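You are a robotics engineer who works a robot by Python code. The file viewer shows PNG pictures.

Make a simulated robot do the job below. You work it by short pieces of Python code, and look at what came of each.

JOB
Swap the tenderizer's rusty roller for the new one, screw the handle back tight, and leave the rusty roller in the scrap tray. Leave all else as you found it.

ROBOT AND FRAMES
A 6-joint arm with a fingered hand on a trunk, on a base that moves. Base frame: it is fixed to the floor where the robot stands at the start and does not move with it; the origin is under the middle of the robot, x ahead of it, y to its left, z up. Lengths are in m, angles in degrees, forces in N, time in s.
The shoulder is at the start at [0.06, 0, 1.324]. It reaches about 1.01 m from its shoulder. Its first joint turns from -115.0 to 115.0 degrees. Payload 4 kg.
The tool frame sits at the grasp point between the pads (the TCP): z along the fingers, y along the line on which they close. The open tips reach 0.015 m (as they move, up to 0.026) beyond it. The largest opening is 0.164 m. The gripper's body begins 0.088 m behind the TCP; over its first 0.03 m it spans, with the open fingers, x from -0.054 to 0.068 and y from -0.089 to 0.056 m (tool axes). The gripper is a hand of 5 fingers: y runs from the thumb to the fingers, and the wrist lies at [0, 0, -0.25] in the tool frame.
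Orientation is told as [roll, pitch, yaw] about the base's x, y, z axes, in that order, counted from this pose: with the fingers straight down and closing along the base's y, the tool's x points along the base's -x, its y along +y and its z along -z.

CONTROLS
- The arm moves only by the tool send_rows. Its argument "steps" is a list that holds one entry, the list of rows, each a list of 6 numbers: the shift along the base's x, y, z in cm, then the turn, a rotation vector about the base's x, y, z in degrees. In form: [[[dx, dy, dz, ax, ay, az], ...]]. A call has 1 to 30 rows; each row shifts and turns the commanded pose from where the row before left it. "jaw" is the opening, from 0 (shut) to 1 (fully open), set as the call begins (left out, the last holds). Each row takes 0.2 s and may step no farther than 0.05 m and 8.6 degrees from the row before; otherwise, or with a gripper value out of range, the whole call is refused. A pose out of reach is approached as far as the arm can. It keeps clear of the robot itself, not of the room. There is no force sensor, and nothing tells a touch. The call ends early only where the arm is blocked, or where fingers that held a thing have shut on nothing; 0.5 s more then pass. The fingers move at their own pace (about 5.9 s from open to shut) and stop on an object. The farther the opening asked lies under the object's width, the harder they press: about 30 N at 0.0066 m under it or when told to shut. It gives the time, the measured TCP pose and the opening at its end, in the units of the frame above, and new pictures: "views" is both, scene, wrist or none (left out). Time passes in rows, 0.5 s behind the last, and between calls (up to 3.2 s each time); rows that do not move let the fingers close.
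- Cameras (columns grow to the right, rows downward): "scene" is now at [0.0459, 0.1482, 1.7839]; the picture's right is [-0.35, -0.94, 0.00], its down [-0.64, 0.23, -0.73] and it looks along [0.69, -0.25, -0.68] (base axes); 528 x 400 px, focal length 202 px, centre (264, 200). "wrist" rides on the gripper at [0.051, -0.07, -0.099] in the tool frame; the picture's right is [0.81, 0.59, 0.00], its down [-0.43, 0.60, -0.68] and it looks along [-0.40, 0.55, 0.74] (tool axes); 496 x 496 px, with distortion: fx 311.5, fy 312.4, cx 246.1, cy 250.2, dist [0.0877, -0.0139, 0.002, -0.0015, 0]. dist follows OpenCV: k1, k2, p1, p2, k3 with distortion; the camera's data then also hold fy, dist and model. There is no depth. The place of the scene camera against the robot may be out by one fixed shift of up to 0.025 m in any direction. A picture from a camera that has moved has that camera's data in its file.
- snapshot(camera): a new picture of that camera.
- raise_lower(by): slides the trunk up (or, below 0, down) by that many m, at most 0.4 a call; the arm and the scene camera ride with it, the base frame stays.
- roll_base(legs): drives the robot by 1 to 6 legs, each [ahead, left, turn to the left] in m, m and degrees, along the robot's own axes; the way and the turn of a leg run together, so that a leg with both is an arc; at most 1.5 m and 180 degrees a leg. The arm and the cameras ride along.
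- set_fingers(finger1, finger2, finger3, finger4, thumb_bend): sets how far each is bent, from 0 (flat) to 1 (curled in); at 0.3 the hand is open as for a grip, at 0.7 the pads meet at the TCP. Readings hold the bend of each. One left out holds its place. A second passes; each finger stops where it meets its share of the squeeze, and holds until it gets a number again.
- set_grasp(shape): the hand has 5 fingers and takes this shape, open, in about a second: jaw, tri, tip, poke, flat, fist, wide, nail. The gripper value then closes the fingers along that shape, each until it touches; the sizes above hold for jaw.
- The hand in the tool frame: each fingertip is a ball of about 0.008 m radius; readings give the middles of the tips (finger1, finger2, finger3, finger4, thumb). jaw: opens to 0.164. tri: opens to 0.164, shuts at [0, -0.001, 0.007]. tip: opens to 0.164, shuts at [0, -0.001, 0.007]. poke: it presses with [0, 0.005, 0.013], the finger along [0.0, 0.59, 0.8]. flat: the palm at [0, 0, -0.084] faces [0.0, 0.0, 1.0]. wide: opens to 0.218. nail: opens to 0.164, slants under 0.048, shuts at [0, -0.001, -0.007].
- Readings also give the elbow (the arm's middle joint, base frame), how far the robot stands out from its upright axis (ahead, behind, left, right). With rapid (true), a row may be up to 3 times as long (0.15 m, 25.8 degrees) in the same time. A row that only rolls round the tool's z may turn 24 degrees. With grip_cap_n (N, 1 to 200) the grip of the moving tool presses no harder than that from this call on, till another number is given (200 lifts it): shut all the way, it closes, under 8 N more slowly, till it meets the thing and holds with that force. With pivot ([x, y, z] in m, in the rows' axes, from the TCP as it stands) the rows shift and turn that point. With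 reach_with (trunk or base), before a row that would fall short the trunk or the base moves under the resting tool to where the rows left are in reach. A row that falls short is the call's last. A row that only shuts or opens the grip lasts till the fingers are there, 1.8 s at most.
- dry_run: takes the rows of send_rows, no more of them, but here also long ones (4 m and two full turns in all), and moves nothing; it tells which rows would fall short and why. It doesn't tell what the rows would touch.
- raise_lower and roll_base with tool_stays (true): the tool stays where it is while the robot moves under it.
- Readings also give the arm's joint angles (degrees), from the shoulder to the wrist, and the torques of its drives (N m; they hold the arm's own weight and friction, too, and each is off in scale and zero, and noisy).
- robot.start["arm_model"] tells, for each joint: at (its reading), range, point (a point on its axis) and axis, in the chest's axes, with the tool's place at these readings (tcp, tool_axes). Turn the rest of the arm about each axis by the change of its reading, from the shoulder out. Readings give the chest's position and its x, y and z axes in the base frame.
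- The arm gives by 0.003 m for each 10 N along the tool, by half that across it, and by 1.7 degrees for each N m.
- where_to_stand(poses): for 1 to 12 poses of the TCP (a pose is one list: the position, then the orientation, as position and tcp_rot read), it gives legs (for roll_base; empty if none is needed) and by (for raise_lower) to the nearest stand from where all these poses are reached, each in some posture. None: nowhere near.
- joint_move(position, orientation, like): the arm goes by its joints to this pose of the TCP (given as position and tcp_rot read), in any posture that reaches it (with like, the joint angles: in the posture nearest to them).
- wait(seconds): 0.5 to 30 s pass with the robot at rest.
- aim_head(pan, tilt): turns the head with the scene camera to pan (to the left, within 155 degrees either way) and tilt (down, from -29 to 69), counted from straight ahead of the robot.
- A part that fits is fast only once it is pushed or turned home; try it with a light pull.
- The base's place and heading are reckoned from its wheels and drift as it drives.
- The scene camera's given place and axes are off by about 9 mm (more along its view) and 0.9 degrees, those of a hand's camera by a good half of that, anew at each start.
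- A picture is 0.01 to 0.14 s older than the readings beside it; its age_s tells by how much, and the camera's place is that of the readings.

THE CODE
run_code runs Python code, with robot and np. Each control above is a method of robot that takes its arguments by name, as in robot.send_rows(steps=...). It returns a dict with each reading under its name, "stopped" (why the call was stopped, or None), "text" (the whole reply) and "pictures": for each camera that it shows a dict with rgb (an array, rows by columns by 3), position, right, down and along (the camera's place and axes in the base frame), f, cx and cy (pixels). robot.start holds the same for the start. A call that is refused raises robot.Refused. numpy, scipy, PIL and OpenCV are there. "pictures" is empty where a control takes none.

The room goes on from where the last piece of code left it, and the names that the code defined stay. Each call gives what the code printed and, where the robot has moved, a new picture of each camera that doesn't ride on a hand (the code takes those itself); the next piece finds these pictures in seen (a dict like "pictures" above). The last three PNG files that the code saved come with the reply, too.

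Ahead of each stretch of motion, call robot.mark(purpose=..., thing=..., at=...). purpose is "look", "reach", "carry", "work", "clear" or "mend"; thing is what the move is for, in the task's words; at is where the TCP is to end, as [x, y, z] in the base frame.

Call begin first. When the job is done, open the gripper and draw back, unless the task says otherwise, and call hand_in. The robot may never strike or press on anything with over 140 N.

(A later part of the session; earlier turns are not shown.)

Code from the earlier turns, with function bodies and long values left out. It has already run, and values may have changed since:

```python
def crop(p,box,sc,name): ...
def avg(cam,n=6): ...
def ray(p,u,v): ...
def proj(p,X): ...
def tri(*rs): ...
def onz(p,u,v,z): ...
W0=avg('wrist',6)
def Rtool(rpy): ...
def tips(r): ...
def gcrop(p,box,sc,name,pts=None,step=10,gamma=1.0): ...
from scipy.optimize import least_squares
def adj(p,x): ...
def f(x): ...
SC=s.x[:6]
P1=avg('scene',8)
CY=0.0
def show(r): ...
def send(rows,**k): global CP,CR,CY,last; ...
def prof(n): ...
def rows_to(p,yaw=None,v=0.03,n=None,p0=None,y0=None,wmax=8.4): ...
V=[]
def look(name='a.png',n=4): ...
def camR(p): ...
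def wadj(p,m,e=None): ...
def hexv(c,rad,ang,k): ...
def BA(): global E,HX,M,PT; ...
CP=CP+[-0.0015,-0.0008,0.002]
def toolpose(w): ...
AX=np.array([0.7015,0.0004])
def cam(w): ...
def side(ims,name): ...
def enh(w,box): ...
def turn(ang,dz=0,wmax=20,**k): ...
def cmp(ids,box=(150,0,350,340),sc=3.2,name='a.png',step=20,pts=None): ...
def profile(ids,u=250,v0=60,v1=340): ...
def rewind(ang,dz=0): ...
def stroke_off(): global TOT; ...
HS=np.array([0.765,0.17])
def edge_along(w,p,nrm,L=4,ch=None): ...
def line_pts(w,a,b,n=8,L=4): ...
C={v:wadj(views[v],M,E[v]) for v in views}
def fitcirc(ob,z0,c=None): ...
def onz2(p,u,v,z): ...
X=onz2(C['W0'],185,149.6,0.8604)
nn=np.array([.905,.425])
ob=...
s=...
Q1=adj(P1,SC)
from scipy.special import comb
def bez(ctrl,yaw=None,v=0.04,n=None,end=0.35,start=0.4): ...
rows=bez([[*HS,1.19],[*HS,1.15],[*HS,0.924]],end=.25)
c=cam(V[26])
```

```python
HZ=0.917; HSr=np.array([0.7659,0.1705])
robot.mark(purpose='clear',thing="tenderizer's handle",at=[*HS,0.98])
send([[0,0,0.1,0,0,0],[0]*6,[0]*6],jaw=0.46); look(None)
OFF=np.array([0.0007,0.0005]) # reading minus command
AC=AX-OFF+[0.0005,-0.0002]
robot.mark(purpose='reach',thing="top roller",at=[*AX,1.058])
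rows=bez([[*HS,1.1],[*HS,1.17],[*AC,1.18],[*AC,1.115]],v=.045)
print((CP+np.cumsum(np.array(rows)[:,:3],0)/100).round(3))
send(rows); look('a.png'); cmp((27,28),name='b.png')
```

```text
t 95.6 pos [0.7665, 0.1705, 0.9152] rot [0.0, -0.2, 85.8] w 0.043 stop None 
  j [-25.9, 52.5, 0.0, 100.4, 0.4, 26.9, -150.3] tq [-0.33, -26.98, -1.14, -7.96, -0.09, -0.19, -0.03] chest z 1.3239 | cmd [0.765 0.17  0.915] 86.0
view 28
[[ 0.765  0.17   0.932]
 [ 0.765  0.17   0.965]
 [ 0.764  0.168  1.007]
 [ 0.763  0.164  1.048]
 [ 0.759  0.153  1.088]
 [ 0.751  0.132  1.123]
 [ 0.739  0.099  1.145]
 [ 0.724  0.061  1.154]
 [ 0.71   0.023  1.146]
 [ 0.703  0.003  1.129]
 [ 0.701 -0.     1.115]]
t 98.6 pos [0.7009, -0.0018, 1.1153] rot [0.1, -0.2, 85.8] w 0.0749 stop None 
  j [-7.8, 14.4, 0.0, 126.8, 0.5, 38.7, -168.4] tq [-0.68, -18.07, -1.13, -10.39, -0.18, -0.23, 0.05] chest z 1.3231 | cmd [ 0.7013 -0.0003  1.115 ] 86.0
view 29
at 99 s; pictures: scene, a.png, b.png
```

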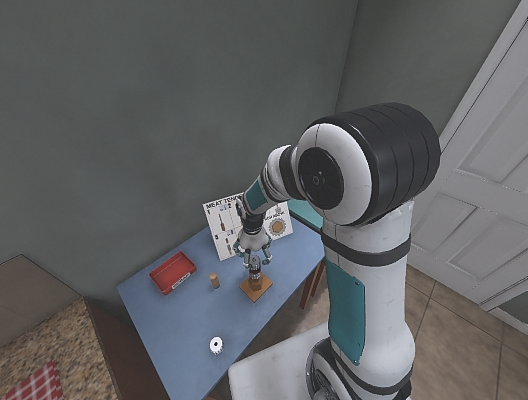

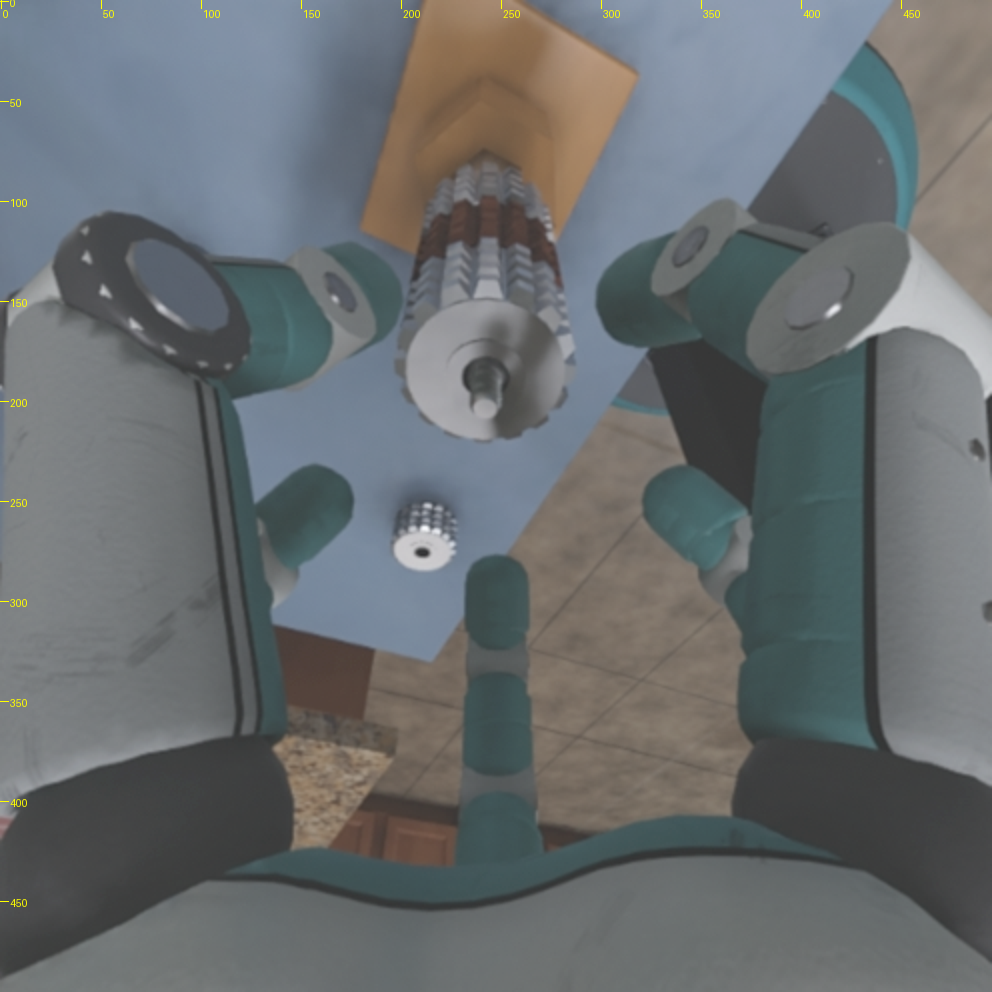

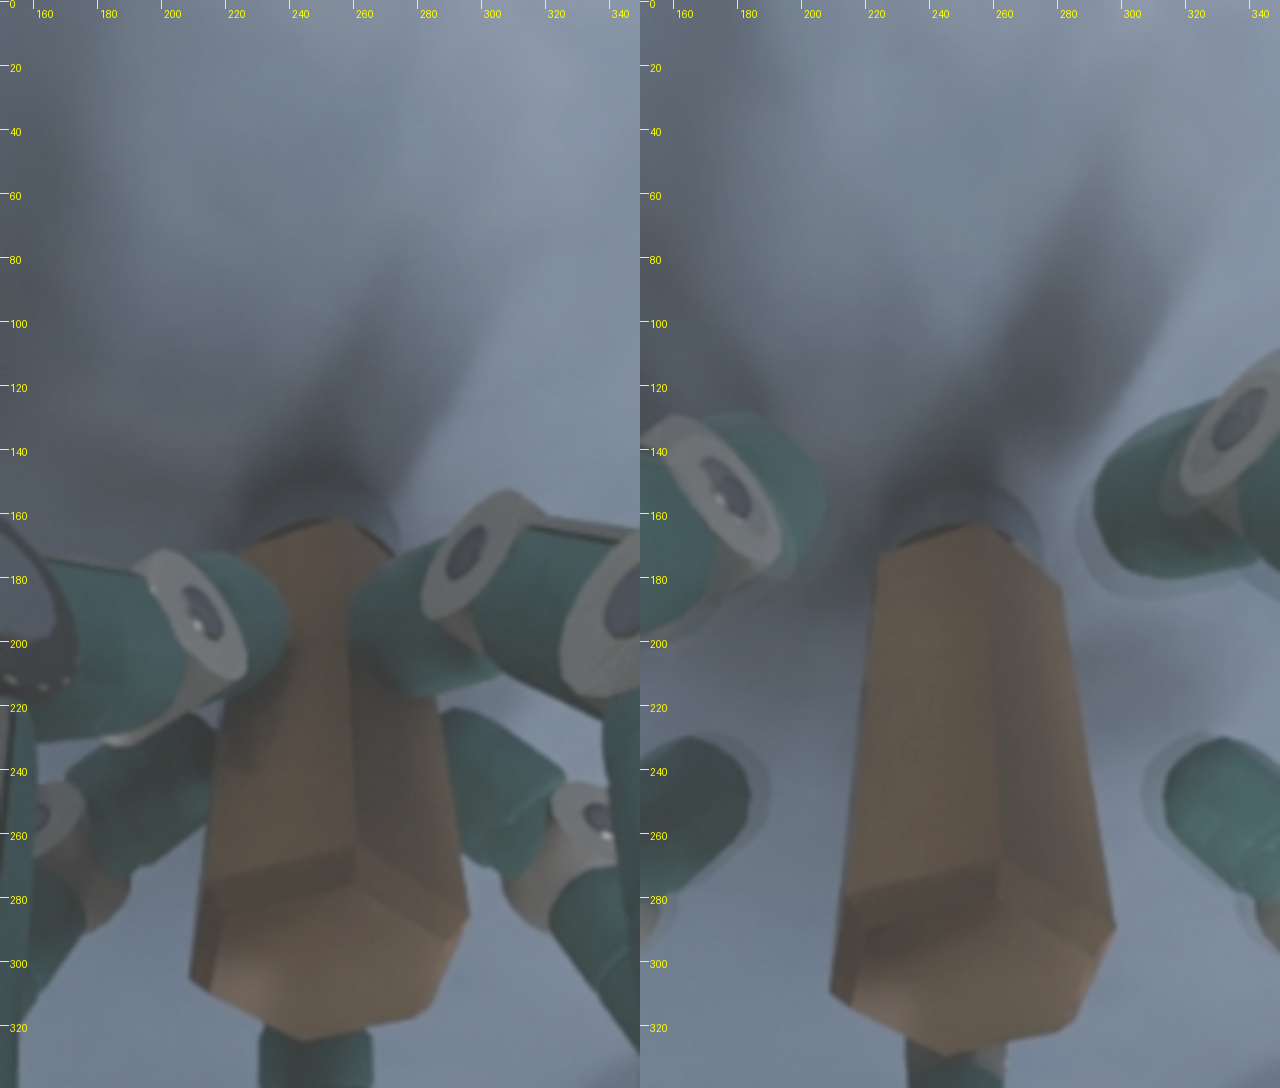

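```python
gcrop(V[29],(190,70,300,230),7,'a.png',proj(cam(V[29]),[[*AX,z] for z in (1.067,1.08,1.085,1.09)]),gamma=.8)
profile((29,),u=243,v0=70,v1=230)
c=cam(V[29]); print(onz(c,242,187.5,1.067),onz(c,211,275.7,0.885),toolpose(V[29]))
```

```text
29 [(74.1, 11), (80.4, 12), (85.3, 11), (91.0, 6), (93.1, 9), (97.0, 21), (118.3, 38), (126.9, 9), (130.1, 7), (133.3, 18), (136.7, 20), (139.6, 32), (147.9, 41), (150.1, 30), (159.6, 9), (168.3, 17), (170.8, 6), (177.8, 23), (199.0, 39), (208.6, 20), (219.0, 33), (220.7, 17)]
[ 0.7018 -0.0006  1.067 ] [0.5338 0.2092 0.885 ] (array([ 0.69801318, -0.00172443,  1.11368122]), array([[-0.07282187, -0.99738795, -0.00107493],
       [-0.99726561,  0.07285079,  0.00326355],
       [-0.00321993,  0.00133809, -0.99997335]]))
at 99 s; pictures: a.png
```

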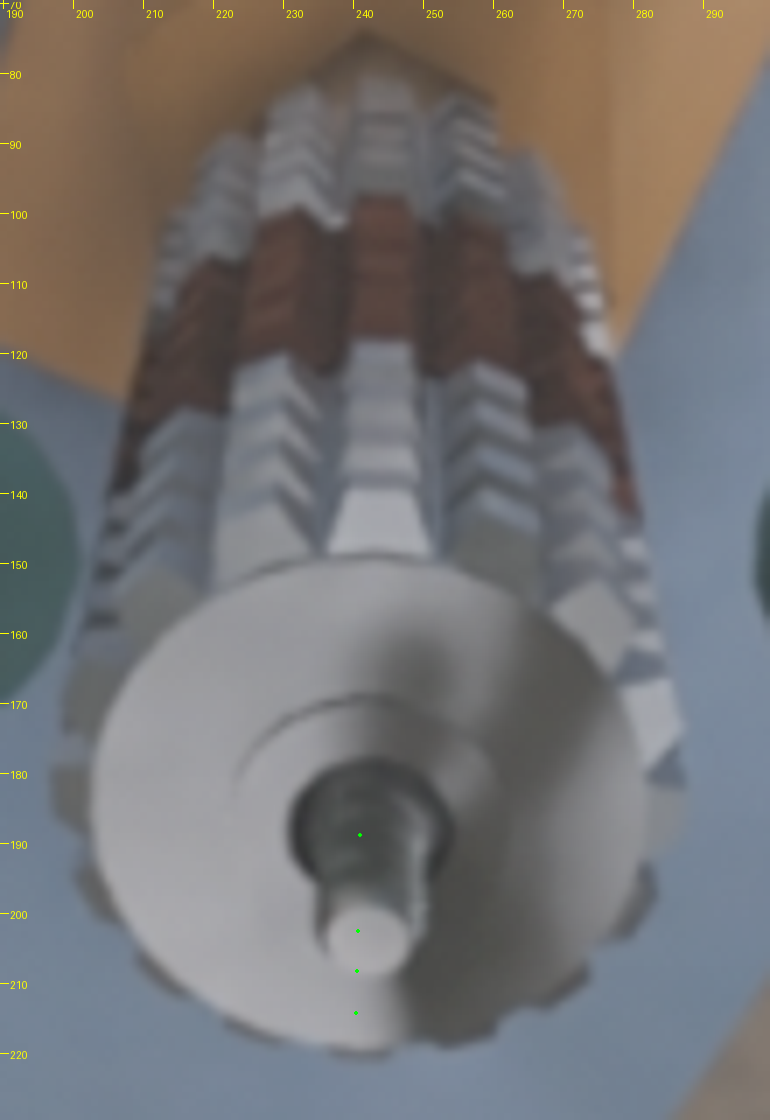

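```python
last=robot.wait(seconds=0.5); show(last); w=look(None)
for i in (2,3,5,6,7,8,9,11,12,13,14,15,17,18,19,20,21,22,23,24,25,26,27,29,30):
    p,R=toolpose(V[i]); print(i,p.round(4),((p-V[i]['r']['position'])*1000).round(1),R[:2,2].round(4),V[i]['r']['tcp_rot'][2])
cmp((29,30))
```

```text
t 99.1 pos [0.7006, -0.0024, 1.1137] rot [0.0, -0.1, 85.8] w 0.0749 stop None 
  j [-7.9, 14.4, 0.0, 126.8, 0.3, 38.7, -168.2] tq [-0.48, -17.54, -1.53, -10.85, -0.17, -0.16, 0.1] chest z 1.3231 | cmd [ 0.7013 -0.0003  1.115 ] 86.0
view 30
2 [0.7005 0.0016 1.1306] [-1.   0.7 -1.5] [-0.006   0.0024] 109.8
3 [0.6993 0.0006 1.1302] [-2.8  0.2 -0.3] [-0.0065  0.003 ] 109.8
5 [ 0.7007 -0.0002  1.1311] [-1.1 -0.3 -1.3] [-0.0035  0.0026] 110.2
6 [ 0.7005 -0.0001  1.1306] [-1.1 -0.3 -1.3] [-0.0039  0.0032] 110.2
7 [0.7023 0.0008 1.1319] [-0.5  1.9 -0.6] [-0.0002 -0.004 ] -70.2
8 [ 0.7006 -0.0005  1.1327] [-1.2 -0.6 -0.8] [0.0013 0.0052] 79.9
9 [0.6998 0.0001 1.1335] [-2.1 -0.1  0.1] [-0.0093  0.0012] 116.1
11 [0.702  0.0012 1.1332] [ 0.2  1.  -0.7] [0.0045 0.0004] -59.8
12 [0.7013 0.0007 1.1365] [-1.7 -0.2  2. ] [-0.0007  0.0045] 86.1
13 [0.7012 0.0001 1.1352] [-1.6 -1.1  0.3] [-0.0012  0.0007] 109.8
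14 [0.7026 0.0008 1.136 ] [-0.9 -0.5  0.6] [ 0.0031 -0.    ] -60.1
15 [0.7027 0.0014 1.1358] [ 0.4  1.2 -1. ] [0.0008 0.0038] 86.0
17 [ 0.7014 -0.0019  1.1364] [-1.2 -0.7 -0.1] [-0.003   0.0072] 110.0
18 [0.7024 0.0006 1.1368] [ 0.1 -0.4 -0.7] [ 0.0061 -0.0046] -60.0
19 [ 0.7008 -0.0001  1.1383] [-1.6 -0.4  0.4] [-0.0033 -0.0015] 85.9
20 [ 0.701  -0.0006  1.1394] [-1.8  0.2  0.3] [-0.005   0.0023] 86.3
21 [ 0.7004 -0.0004  1.1413] [-2.8  0.2 -0.1] [ 0.0011 -0.0024] 86.1
22 [0.701  0.     1.1427] [-1.8 -1.1 -1.8] [-0.0008  0.0024] 86.0
23 [0.7002 0.0008 1.1407] [-2.1  1.2  1. ] [0.0026 0.003 ] 85.8
24 [0.7001 0.0009 1.1404] [-2.1  1.3  1. ] [0.0024 0.0033] 85.8
25 [ 0.6994 -0.002   1.1805] [-4.  -1.4 -0.1] [0.0012 0.003 ] 85.8
26 [0.7641 0.1708 0.9247] [-1.5  1.4  0.4] [0.     0.0032] 85.8
27 [0.7646 0.1709 0.9171] [-1.5 -0.2  0.2] [0.0015 0.0024] 85.8
29 [ 0.698  -0.0017  1.1137] [-2.9  0.1 -1.6] [-0.0011  0.0033] 85.8
30 [ 0.6986 -0.0012  1.1143] [-2.   1.2  0.6] [-0.001   0.0041] 85.8
at 99 s; pictures: scene, a.png
```

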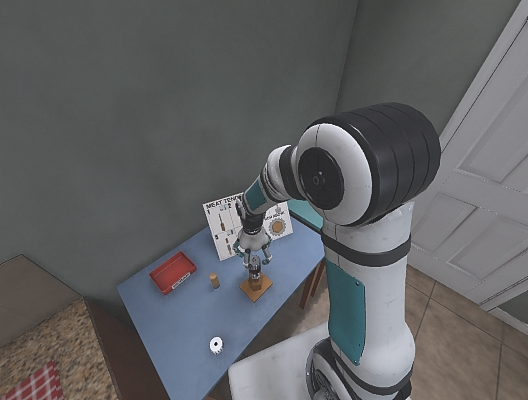

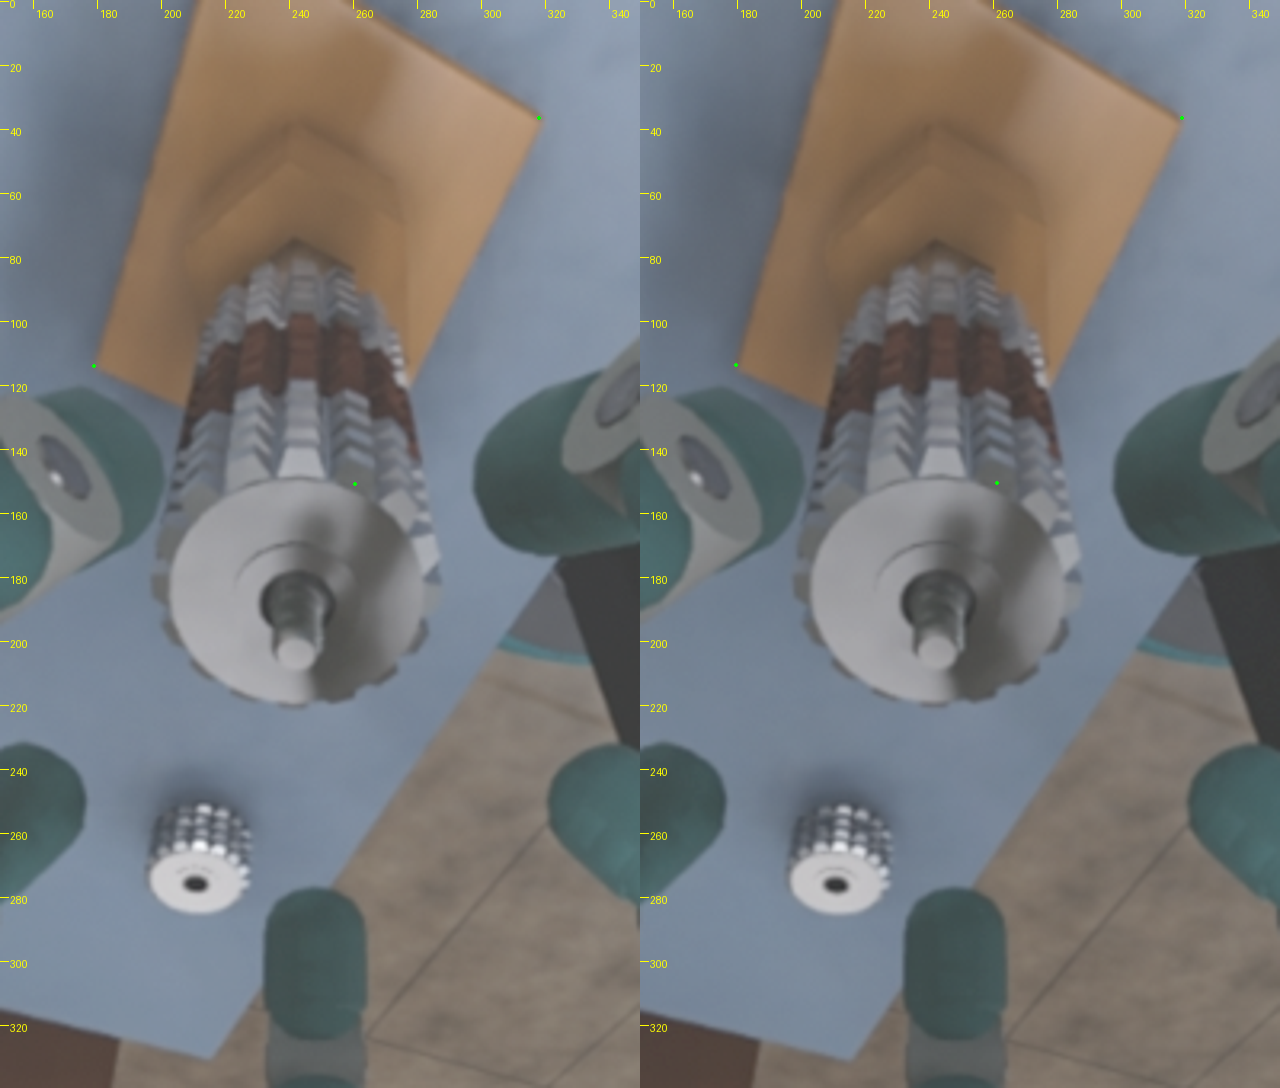

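```python
PTC=np.array([0.0510,-0.0702,-0.099])
send(rows_to([CP[0]+.0015,CP[1]+.0013,1.058],v=.025),jaw=0.40); w=look('a.png')
gcrop(w,(170,150,330,330),6,'b.png',proj(cam(w),[[*AX,z] for z in (1.067,1.08,1.085,1.09)]),gamma=.8); print(toolpose(w)[0],last['fingertips'])
```

```text
t 100.3 pos [0.7026, 0.0008, 1.0577] rot [0.0, -0.2, 85.8] w 0.0651 stop None 
  j [-8.3, 22.5, 0.0, 126.8, 0.4, 30.7, -167.8] tq [-0.4, -18.75, -0.93, -8.16, -0.13, -0.22, 0.05] chest z 1.3231 | cmd [0.7028 0.001  1.058 ] 86.0
view 31
[0.7011977  0.00232409 1.0574965 ] [[0.0383, -0.0114, 0.0064], [0.0236, 0.0323, 0.0058], [-0.023, 0.0317, 0.0054], [-0.038, -0.0123, 0.0061], [0.0001, -0.0413, 0.0072]]
at 100 s; pictures: scene, a.png, b.png
```

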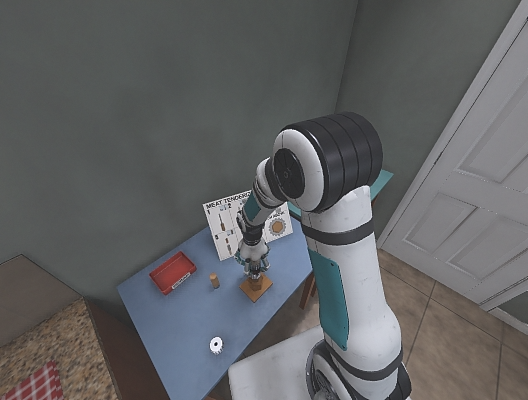

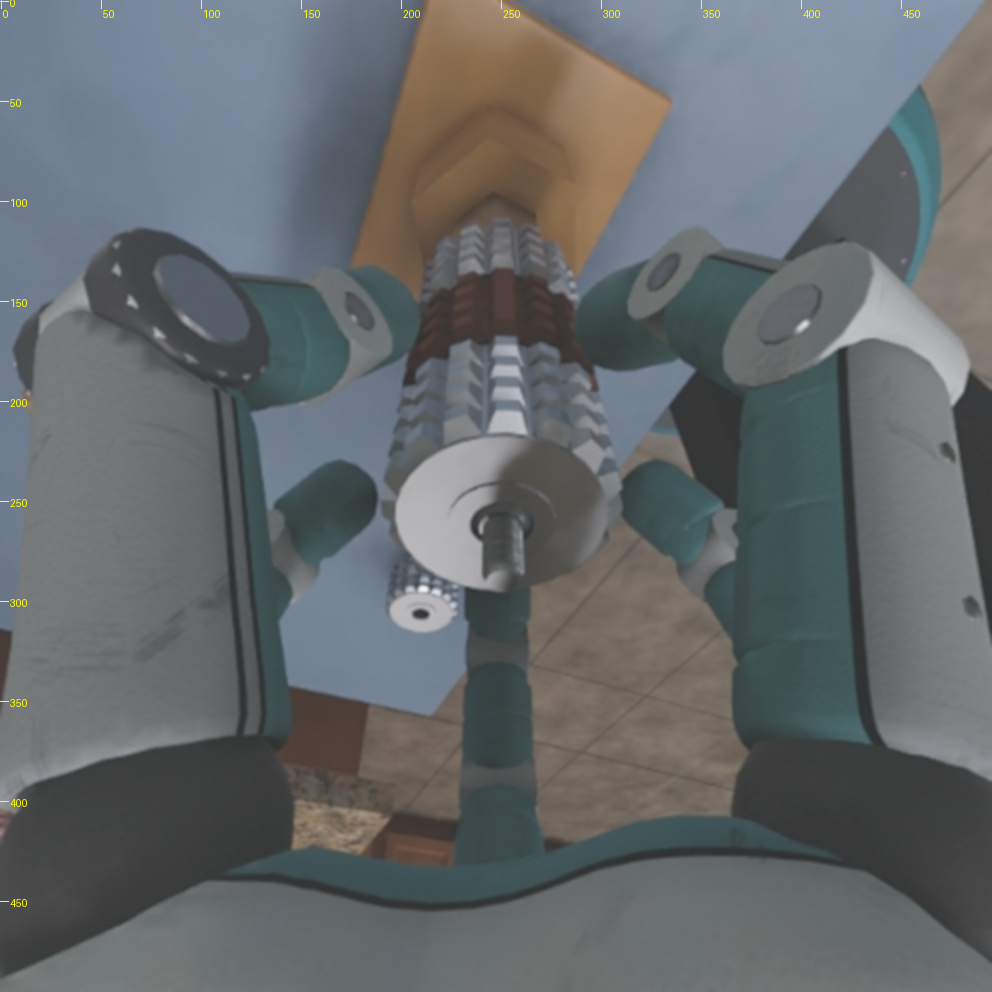

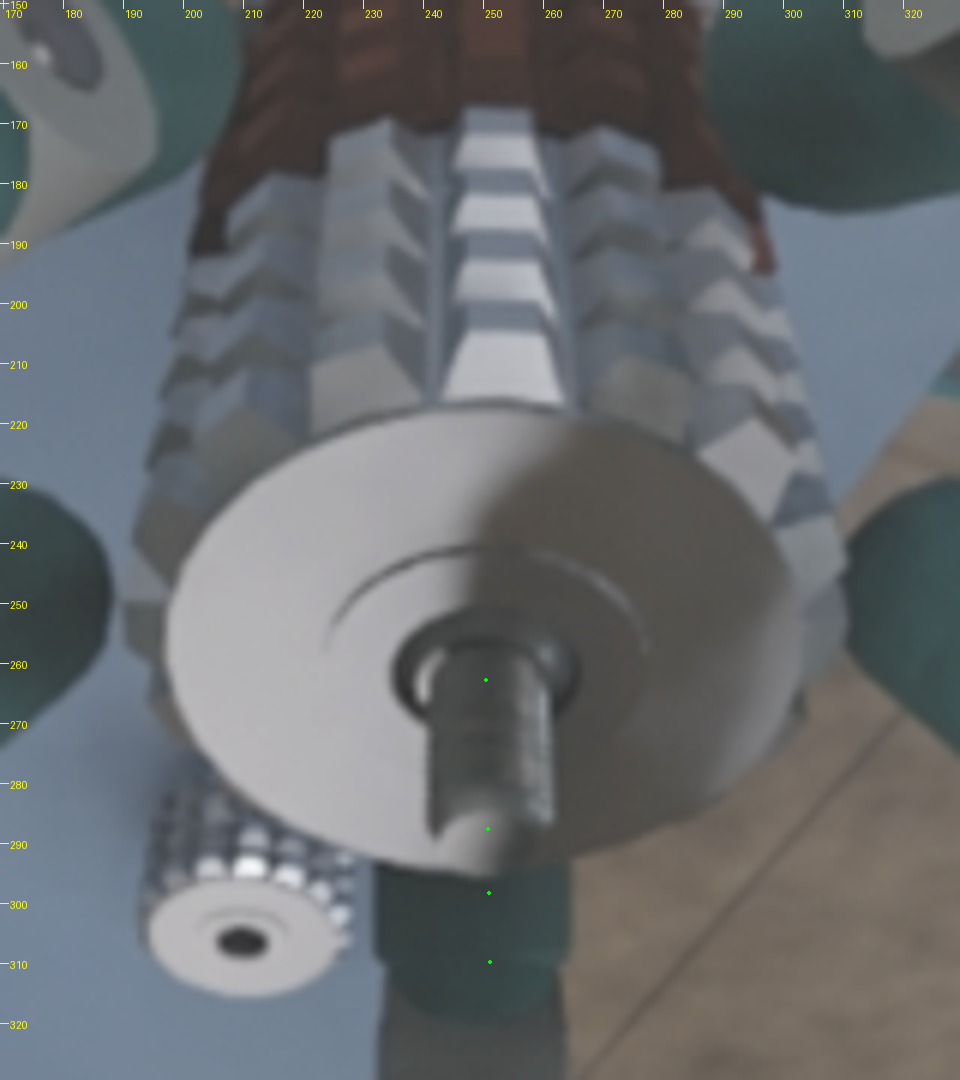

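```python
def tipc(r):
    t=np.array(r['fingertips']); A=np.c_[2*t[:,:2],np.ones(5)]; x=np.linalg.lstsq(A,(t[:,:2]**2).sum(1),rcond=None)[0]
    print('tips centre',(x[:2]*1000).round(1),'r',round(1000*np.sqrt(x[2]+x[0]**2+x[1]**2),1),'z',t[:,2],'ang',np.degrees(np.arctan2(t[:,1]-x[1],t[:,0]-x[0])).round(0))
send([[-0.05,-0.08,0,0,0,0],[0]*6,[0]*6,[0]*6,[0]*6,[0]*6],jaw=0.25,grip_cap_n=12); tipc(last); w=look(None)
cmp((31,32),box=(160,130,340,330),sc=4)
```

```text
t 102.4 pos [0.7019, -0.0005, 1.057] rot [0.0, -0.2, 85.8] w 0.0464 stop None 
  j [-8.1, 22.5, 0.0, 126.8, 0.4, 30.6, -168.0] tq [-0.24, -19.45, -1.07, -9.45, -0.19, -0.16, 0.03] chest z 1.3231 | cmd [0.7023 0.0002 1.058 ] 86.0
tips centre [-0.2  0.4] r 29.8 z [0.0057 0.0061 0.0059 0.0061 0.0052] ang [ -20.   52.  127. -161.  -90.]
view 32
at 102 s; pictures: scene, a.png
```

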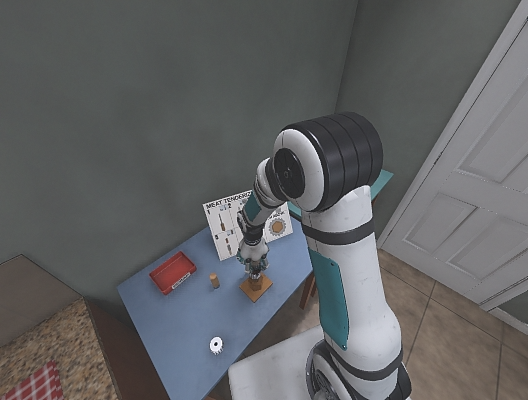

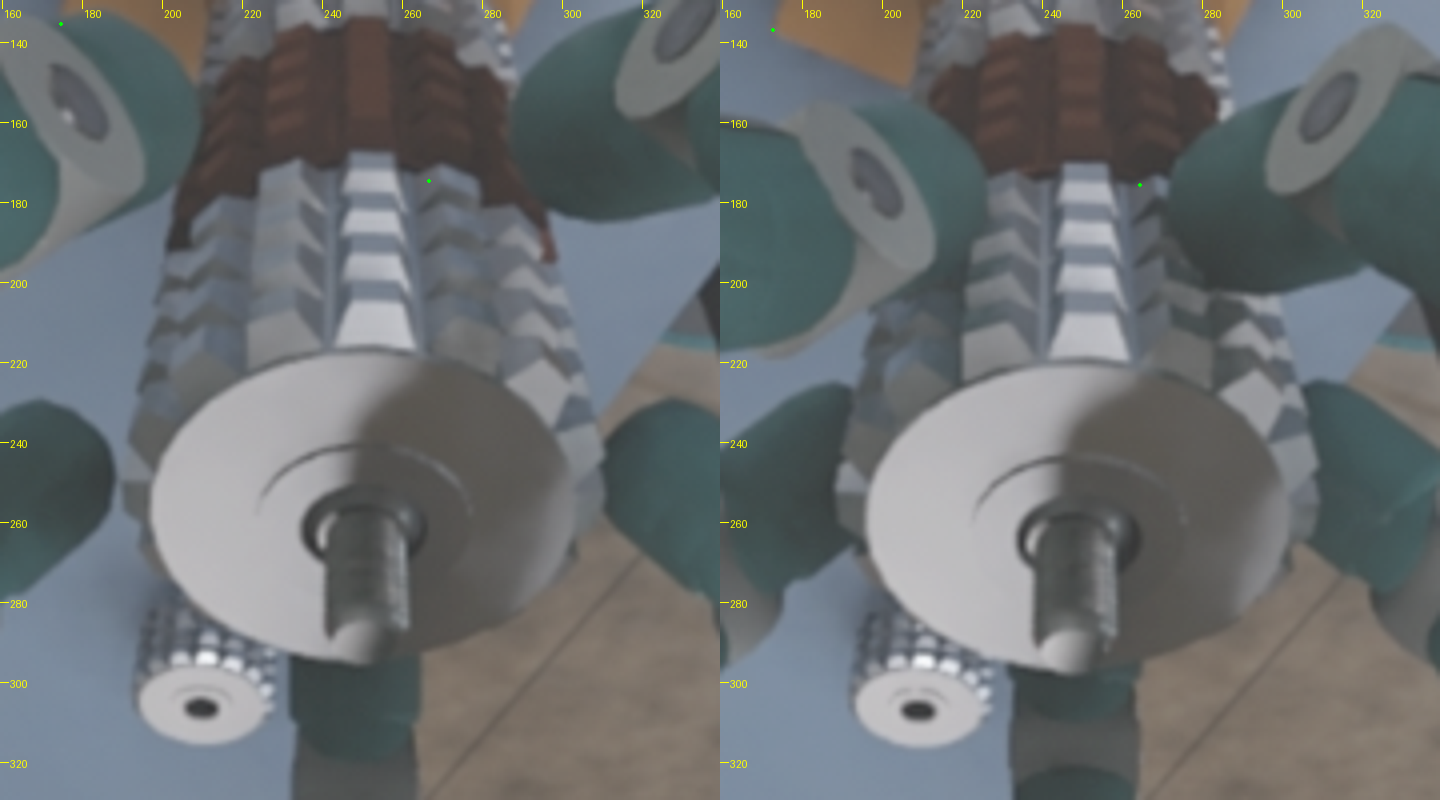

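```python
RS=np.array([0.64,0.16])
robot.mark(purpose='carry',thing="top roller",at=[*RS,0.877])
send([[0,0,d,0,0,0] for d in (0.3,0.6,0.9,1.1,1.2,1.4,1.2)]); tipc(last); w=look(None)
cmp((32,33),box=(160,60,340,330),sc=4)
```

```text
t 104.2 pos [0.7043, -0.0002, 1.1249] rot [-0.1, -0.2, 85.8] w 0.0464 stop None 
  j [-8.1, 13.7, 0.0, 125.9, 0.3, 40.2, -167.9] tq [-0.19, -17.16, -0.84, -11.57, -0.11, -0.04, 0.0] chest z 1.3231 | cmd [0.7023 0.0002 1.125 ] 86.0
tips centre [-0.4  0.1] r 29.6 z [0.0057 0.0059 0.0059 0.0061 0.0052] ang [ -19.   54.  126. -161.  -90.]
view 33
at 104 s; pictures: scene, a.png
```

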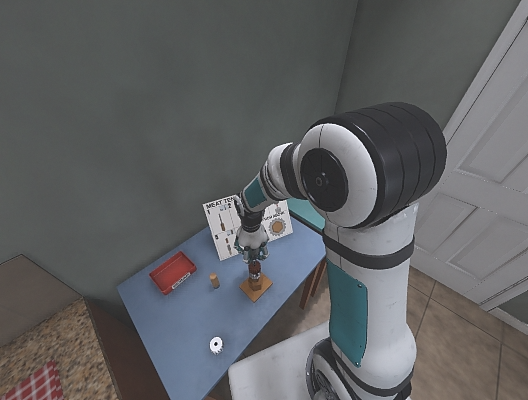

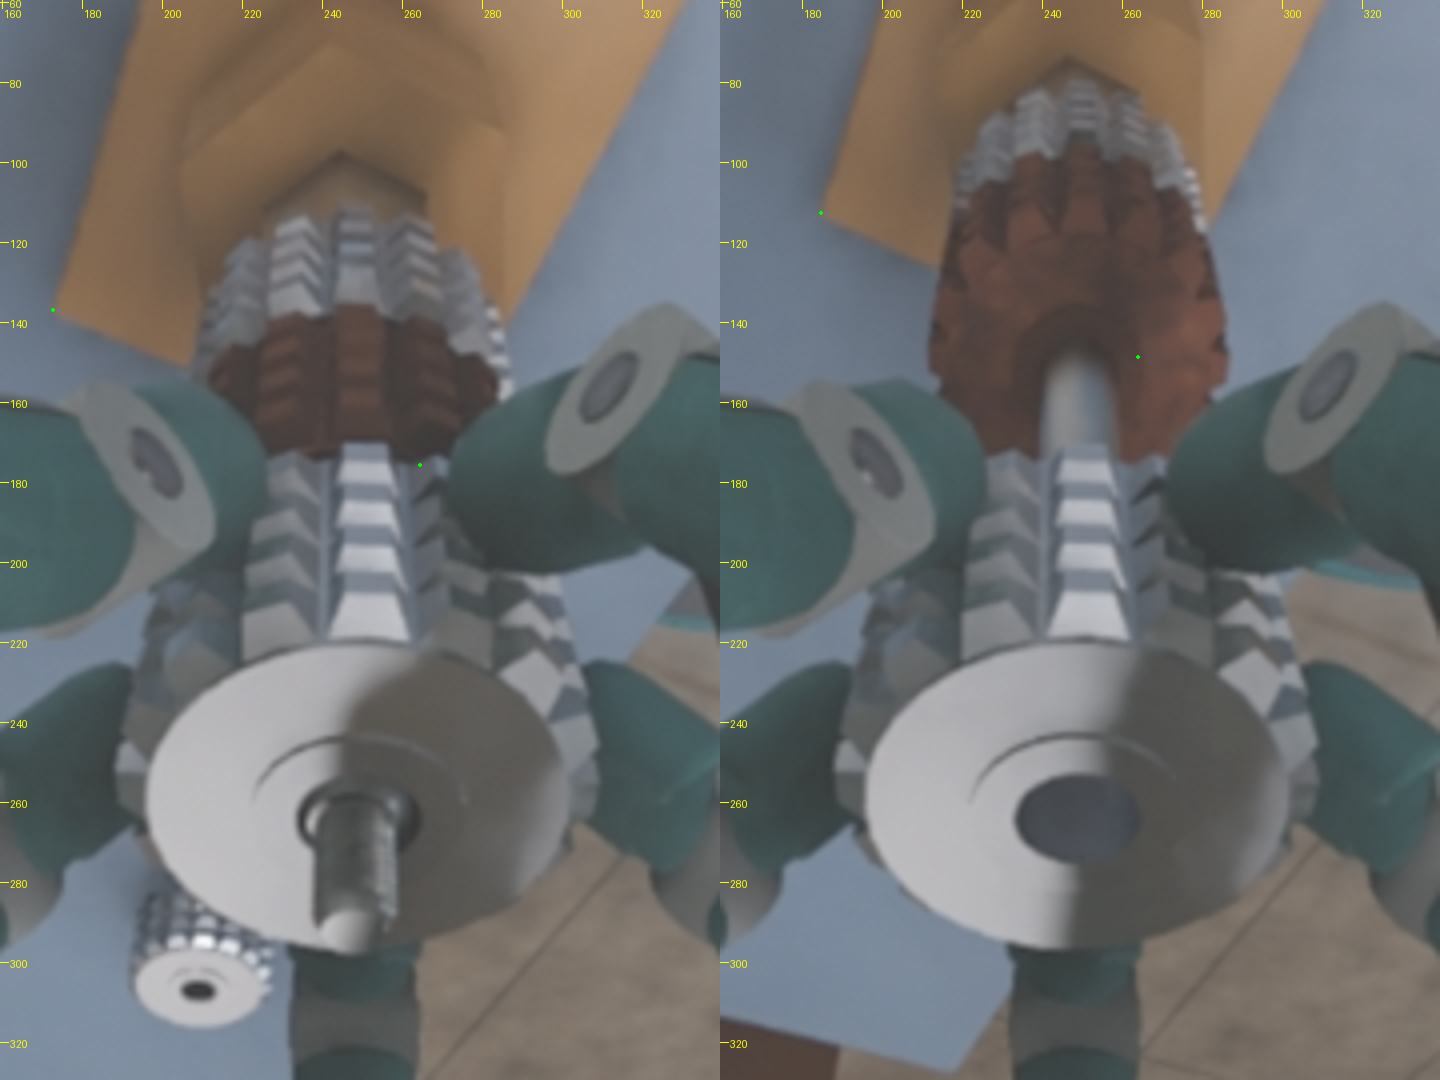

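```python
def setdown(z,drop=1.3,nmax=4):
    t0=last['joint torques'][1]; d=(CP[2]-z)*100
    send([[0,0,-d*.6,0,0,0],[0,0,-d*.4,0,0,0]])
    for i in range(nmax):
        if last['joint torques'][1]>t0+drop: break
        send([[0,0,-.15,0,0,0]])
rows=bez([[*RS,1.14],[*RS,1.10],[*RS,0.883]],end=.25)
print((CP+np.cumsum(np.array(rows)[:,:3],0)/100).round(3))
send(rows); setdown(0.8745); w=look('a.png'); tipc(last)
```

```text
[[0.697 0.014 1.126]
 [0.686 0.042 1.128]
 [0.673 0.076 1.127]
 [0.66  0.11  1.119]
 [0.649 0.137 1.096]
 [0.644 0.151 1.063]
 [0.641 0.156 1.026]
 [0.64  0.159 0.989]
 [0.64  0.16  0.952]
 [0.64  0.16  0.915]
 [0.64  0.16  0.892]
 [0.64  0.16  0.883]]
t 107.0 pos [0.6415, 0.1608, 0.8836] rot [0.0, -0.2, 85.8] w 0.0464 stop None 
  j [-32.1, 49.4, 0.0, 119.5, 0.8, 10.8, -144.5] tq [-0.08, -25.0, -0.99, -5.29, 0.02, -0.16, 0.02] chest z 1.3232 | cmd [0.64  0.16  0.883] 86.0
t 107.6 pos [0.6419, 0.1602, 0.8784] rot [-0.1, -0.1, 85.8] w 0.0468 stop None 
  j [-32.2, 50.4, 0.0, 119.0, 0.6, 10.4, -144.2] tq [0.46, -19.84, -0.74, -5.25, -0.25, -0.56, 0.07] chest z 1.3236 | cmd [0.64   0.16   0.8745] 86.0
view 34
tips centre [-0.4  0.1] r 29.6 z [0.0057 0.0059 0.0059 0.0061 0.0052] ang [ -19.   54.  126. -161.  -90.]
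at 108 s; pictures: scene, a.png
```

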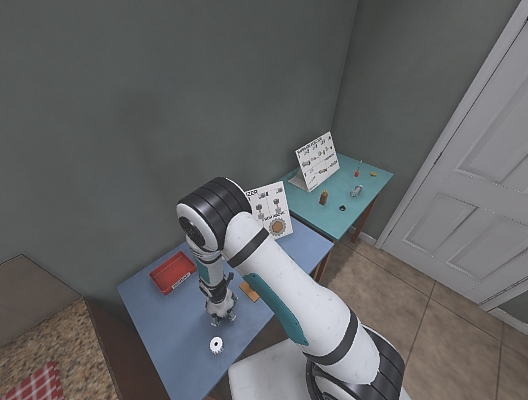

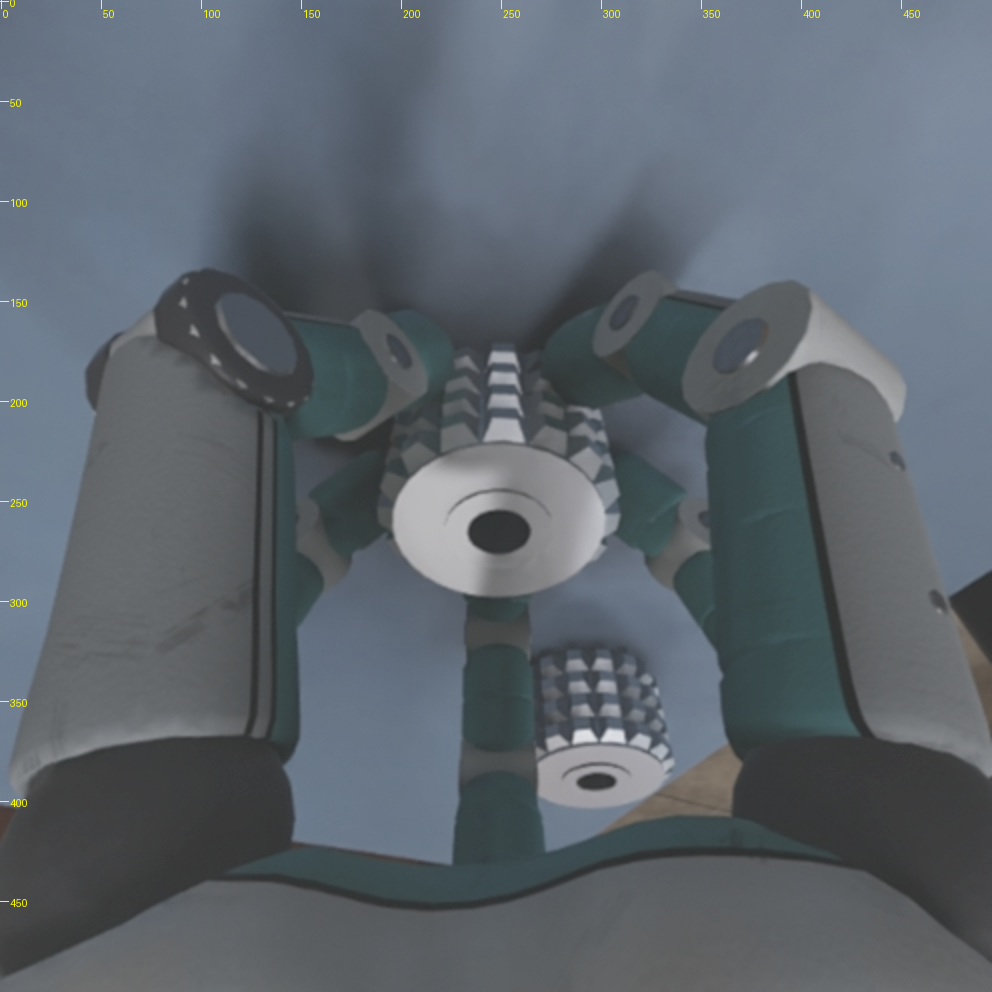

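```python
c=cam(V[31])
def zat(c,u,v,r,ax=AX):
    o,d=ray(c,u,v); h=np.linalg.norm(d[:2]); t=((ax-o[:2])@d[:2]/h-r)/h; return o[2]+t*d[2]
zs=[zat(c,251,v,.0245) for v in (167,133.5,108.5)]; print(zs,np.diff(zs))
print('new',onz(cam(V[34]),298,390,0.888),'held',onz(cam(V[34]),249,265.5,0.888))
robot.mark(purpose='clear',thing="top roller",at=[*RS,0.92])
send([[0,0,0.25,0,0,0],[0]*6,[0]*6],jaw=0.42); look(None,1)
AC=np.array([0.7025,0.0004])
robot.mark(purpose='reach',thing="rusty roller",at=[*AX,1.024])
rows=bez([[*RS,1.08],[*RS,1.16],[*AC,1.17],[*AC,1.10]],v=.045,end=.7)
rows+=rows_to([*AC,1.024],p0=[*AC,1.10],v=.03)
print((CP+np.cumsum(np.array(rows)[:,:3],0)/100).round(3))
send(rows); w=look('a.png'); print(toolpose(w)[0])
cmp((31,len(V)-1),box=(160,130,340,400),sc=4,name='b.png',pts=[[*AX,z] for z in (1.033,1.067,1.081)])
```

```text
[np.float64(1.0338032223739893), np.float64(0.9988191968939288), np.float64(0.9630179779626817)] [-0.03498403 -0.03580122]
new [0.5343 0.2087 0.888 ] held [0.639  0.1615 0.888 ]
t 108.7 pos [0.6408, 0.1603, 0.8772] rot [0.0, -0.1, 85.8] w 0.061 stop None 
  j [-32.2, 50.5, 0.0, 119.1, 0.9, 10.2, -144.5] tq [0.27, -23.25, -0.78, -4.7, -0.15, -0.15, 0.0] chest z 1.324 | cmd [0.64  0.16  0.877] 86.0
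view 35
[[0.64  0.16  0.893]
 [0.64  0.16  0.926]
 [0.64  0.159 0.968]
 [0.642 0.156 1.009]
 [0.644 0.149 1.049]
 [0.649 0.136 1.088]
 [0.659 0.112 1.119]
 [0.672 0.078 1.138]
 [0.687 0.04  1.14 ]
 [0.698 0.011 1.126]
 [0.702 0.    1.1  ]
 [0.702 0.    1.087]
 [0.702 0.    1.062]
 [0.702 0.    1.037]
 [0.702 0.    1.024]]
t 112.3 pos [0.7005, 0.0016, 1.022] rot [0.0, -0.1, 85.8] w 0.0698 stop None 
  j [-8.4, 27.6, 0.0, 126.3, 0.4, 26.0, -167.8] tq [0.25, -20.56, -1.23, -7.85, -0.1, -0.24, -0.01] chest z 1.325 | cmd [0.7025 0.0004 1.024 ] 86.0
view 36
[0.69920212 0.00291522 1.02238358]
at 112 s; pictures: scene, a.png, b.png
```

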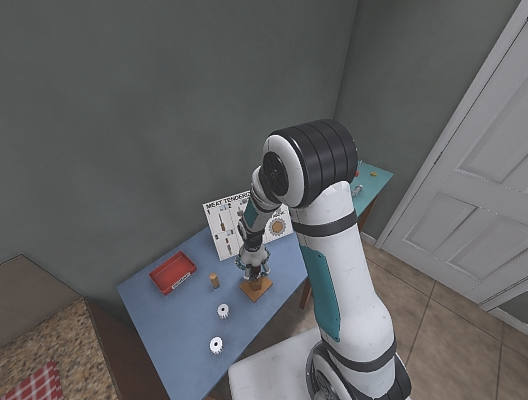

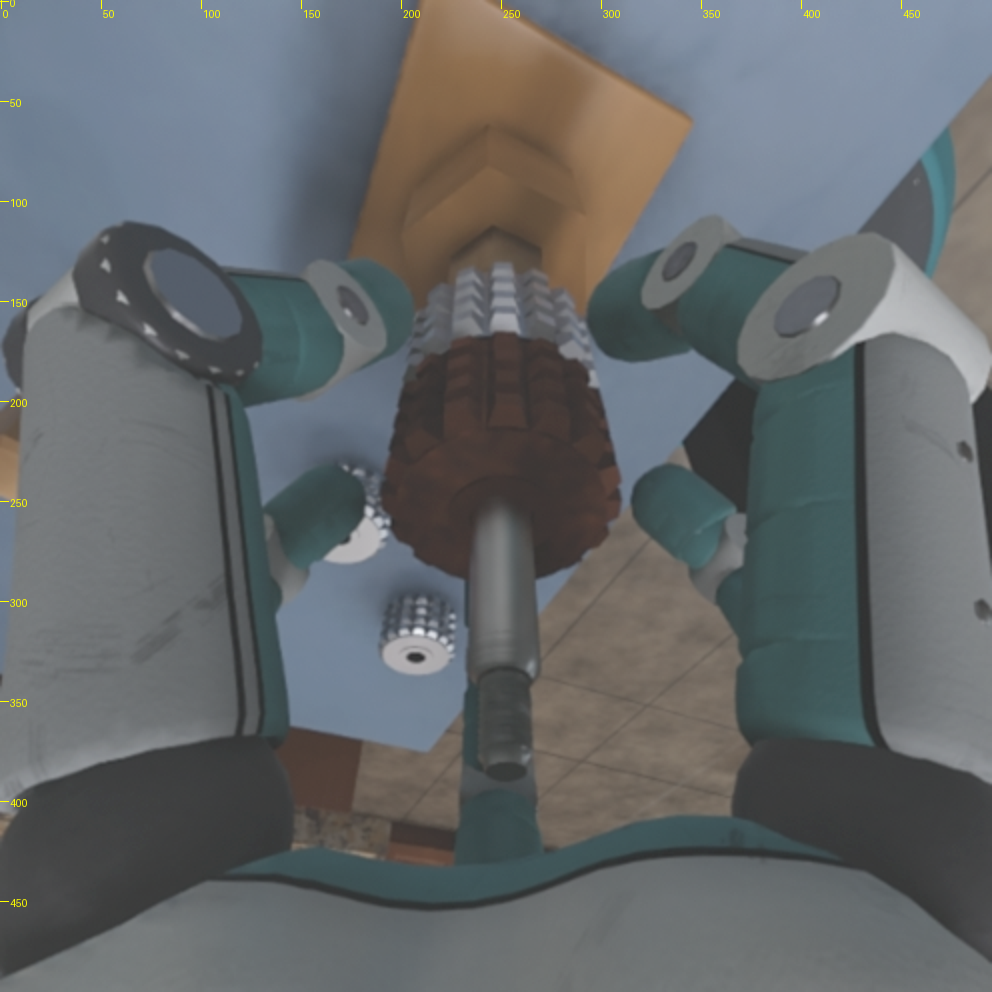

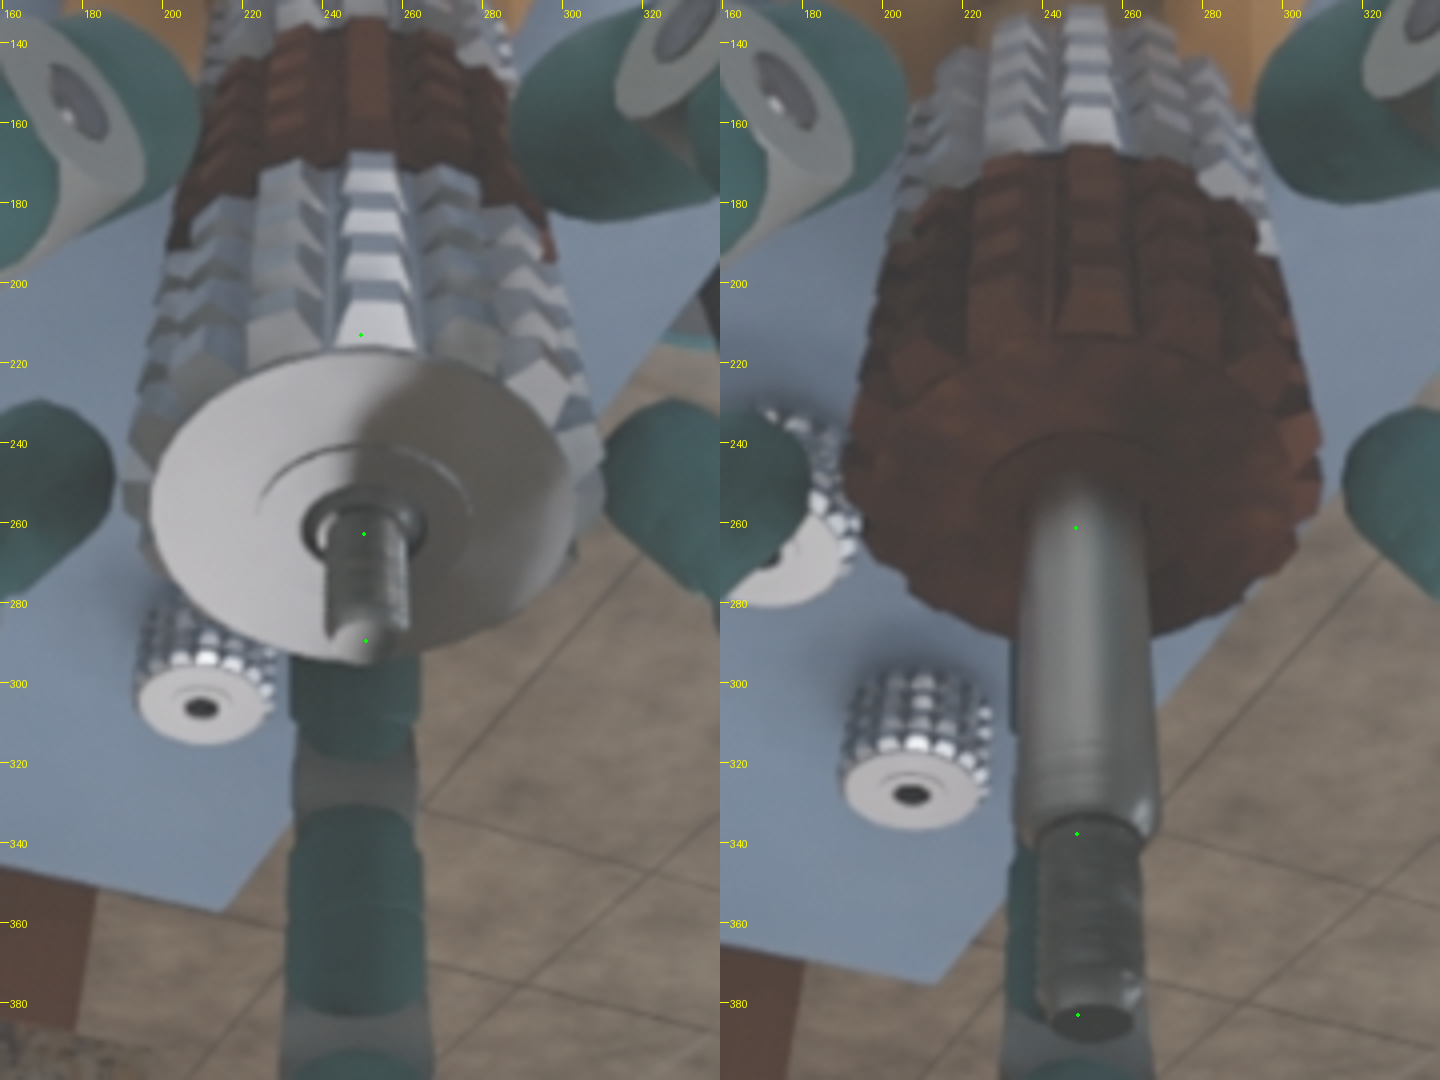

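```python
send([[0.14,-0.18,0.03,0,0,0]]+[[0]*6]*6,jaw=0.25); tipc(last); w=look(None); print(toolpose(w)[0])
cmp((32,len(V)-1),box=(160,130,340,400),sc=4,pts=[[*AX,z] for z in (1.033,1.067,1.081)])
```

```text
t 113.7 pos [0.7035, -0.0018, 1.0219] rot [0.0, -0.1, 85.8] w 0.0494 stop None 
  j [-8.0, 27.7, 0.0, 126.1, 0.4, 26.0, -168.2] tq [0.0, -21.34, -0.84, -8.76, -0.08, -0.15, 0.04] chest z 1.3249 | cmd [ 0.7039 -0.0014  1.0243] 86.0
tips centre [-0.5  0.4] r 30.2 z [0.005  0.0051 0.0057 0.0051 0.0063] ang [ -18.   51.  127. -162.  -88.]
view 37
[0.70164684 0.00018521 1.02216795]
at 114 s; pictures: scene, a.png
```

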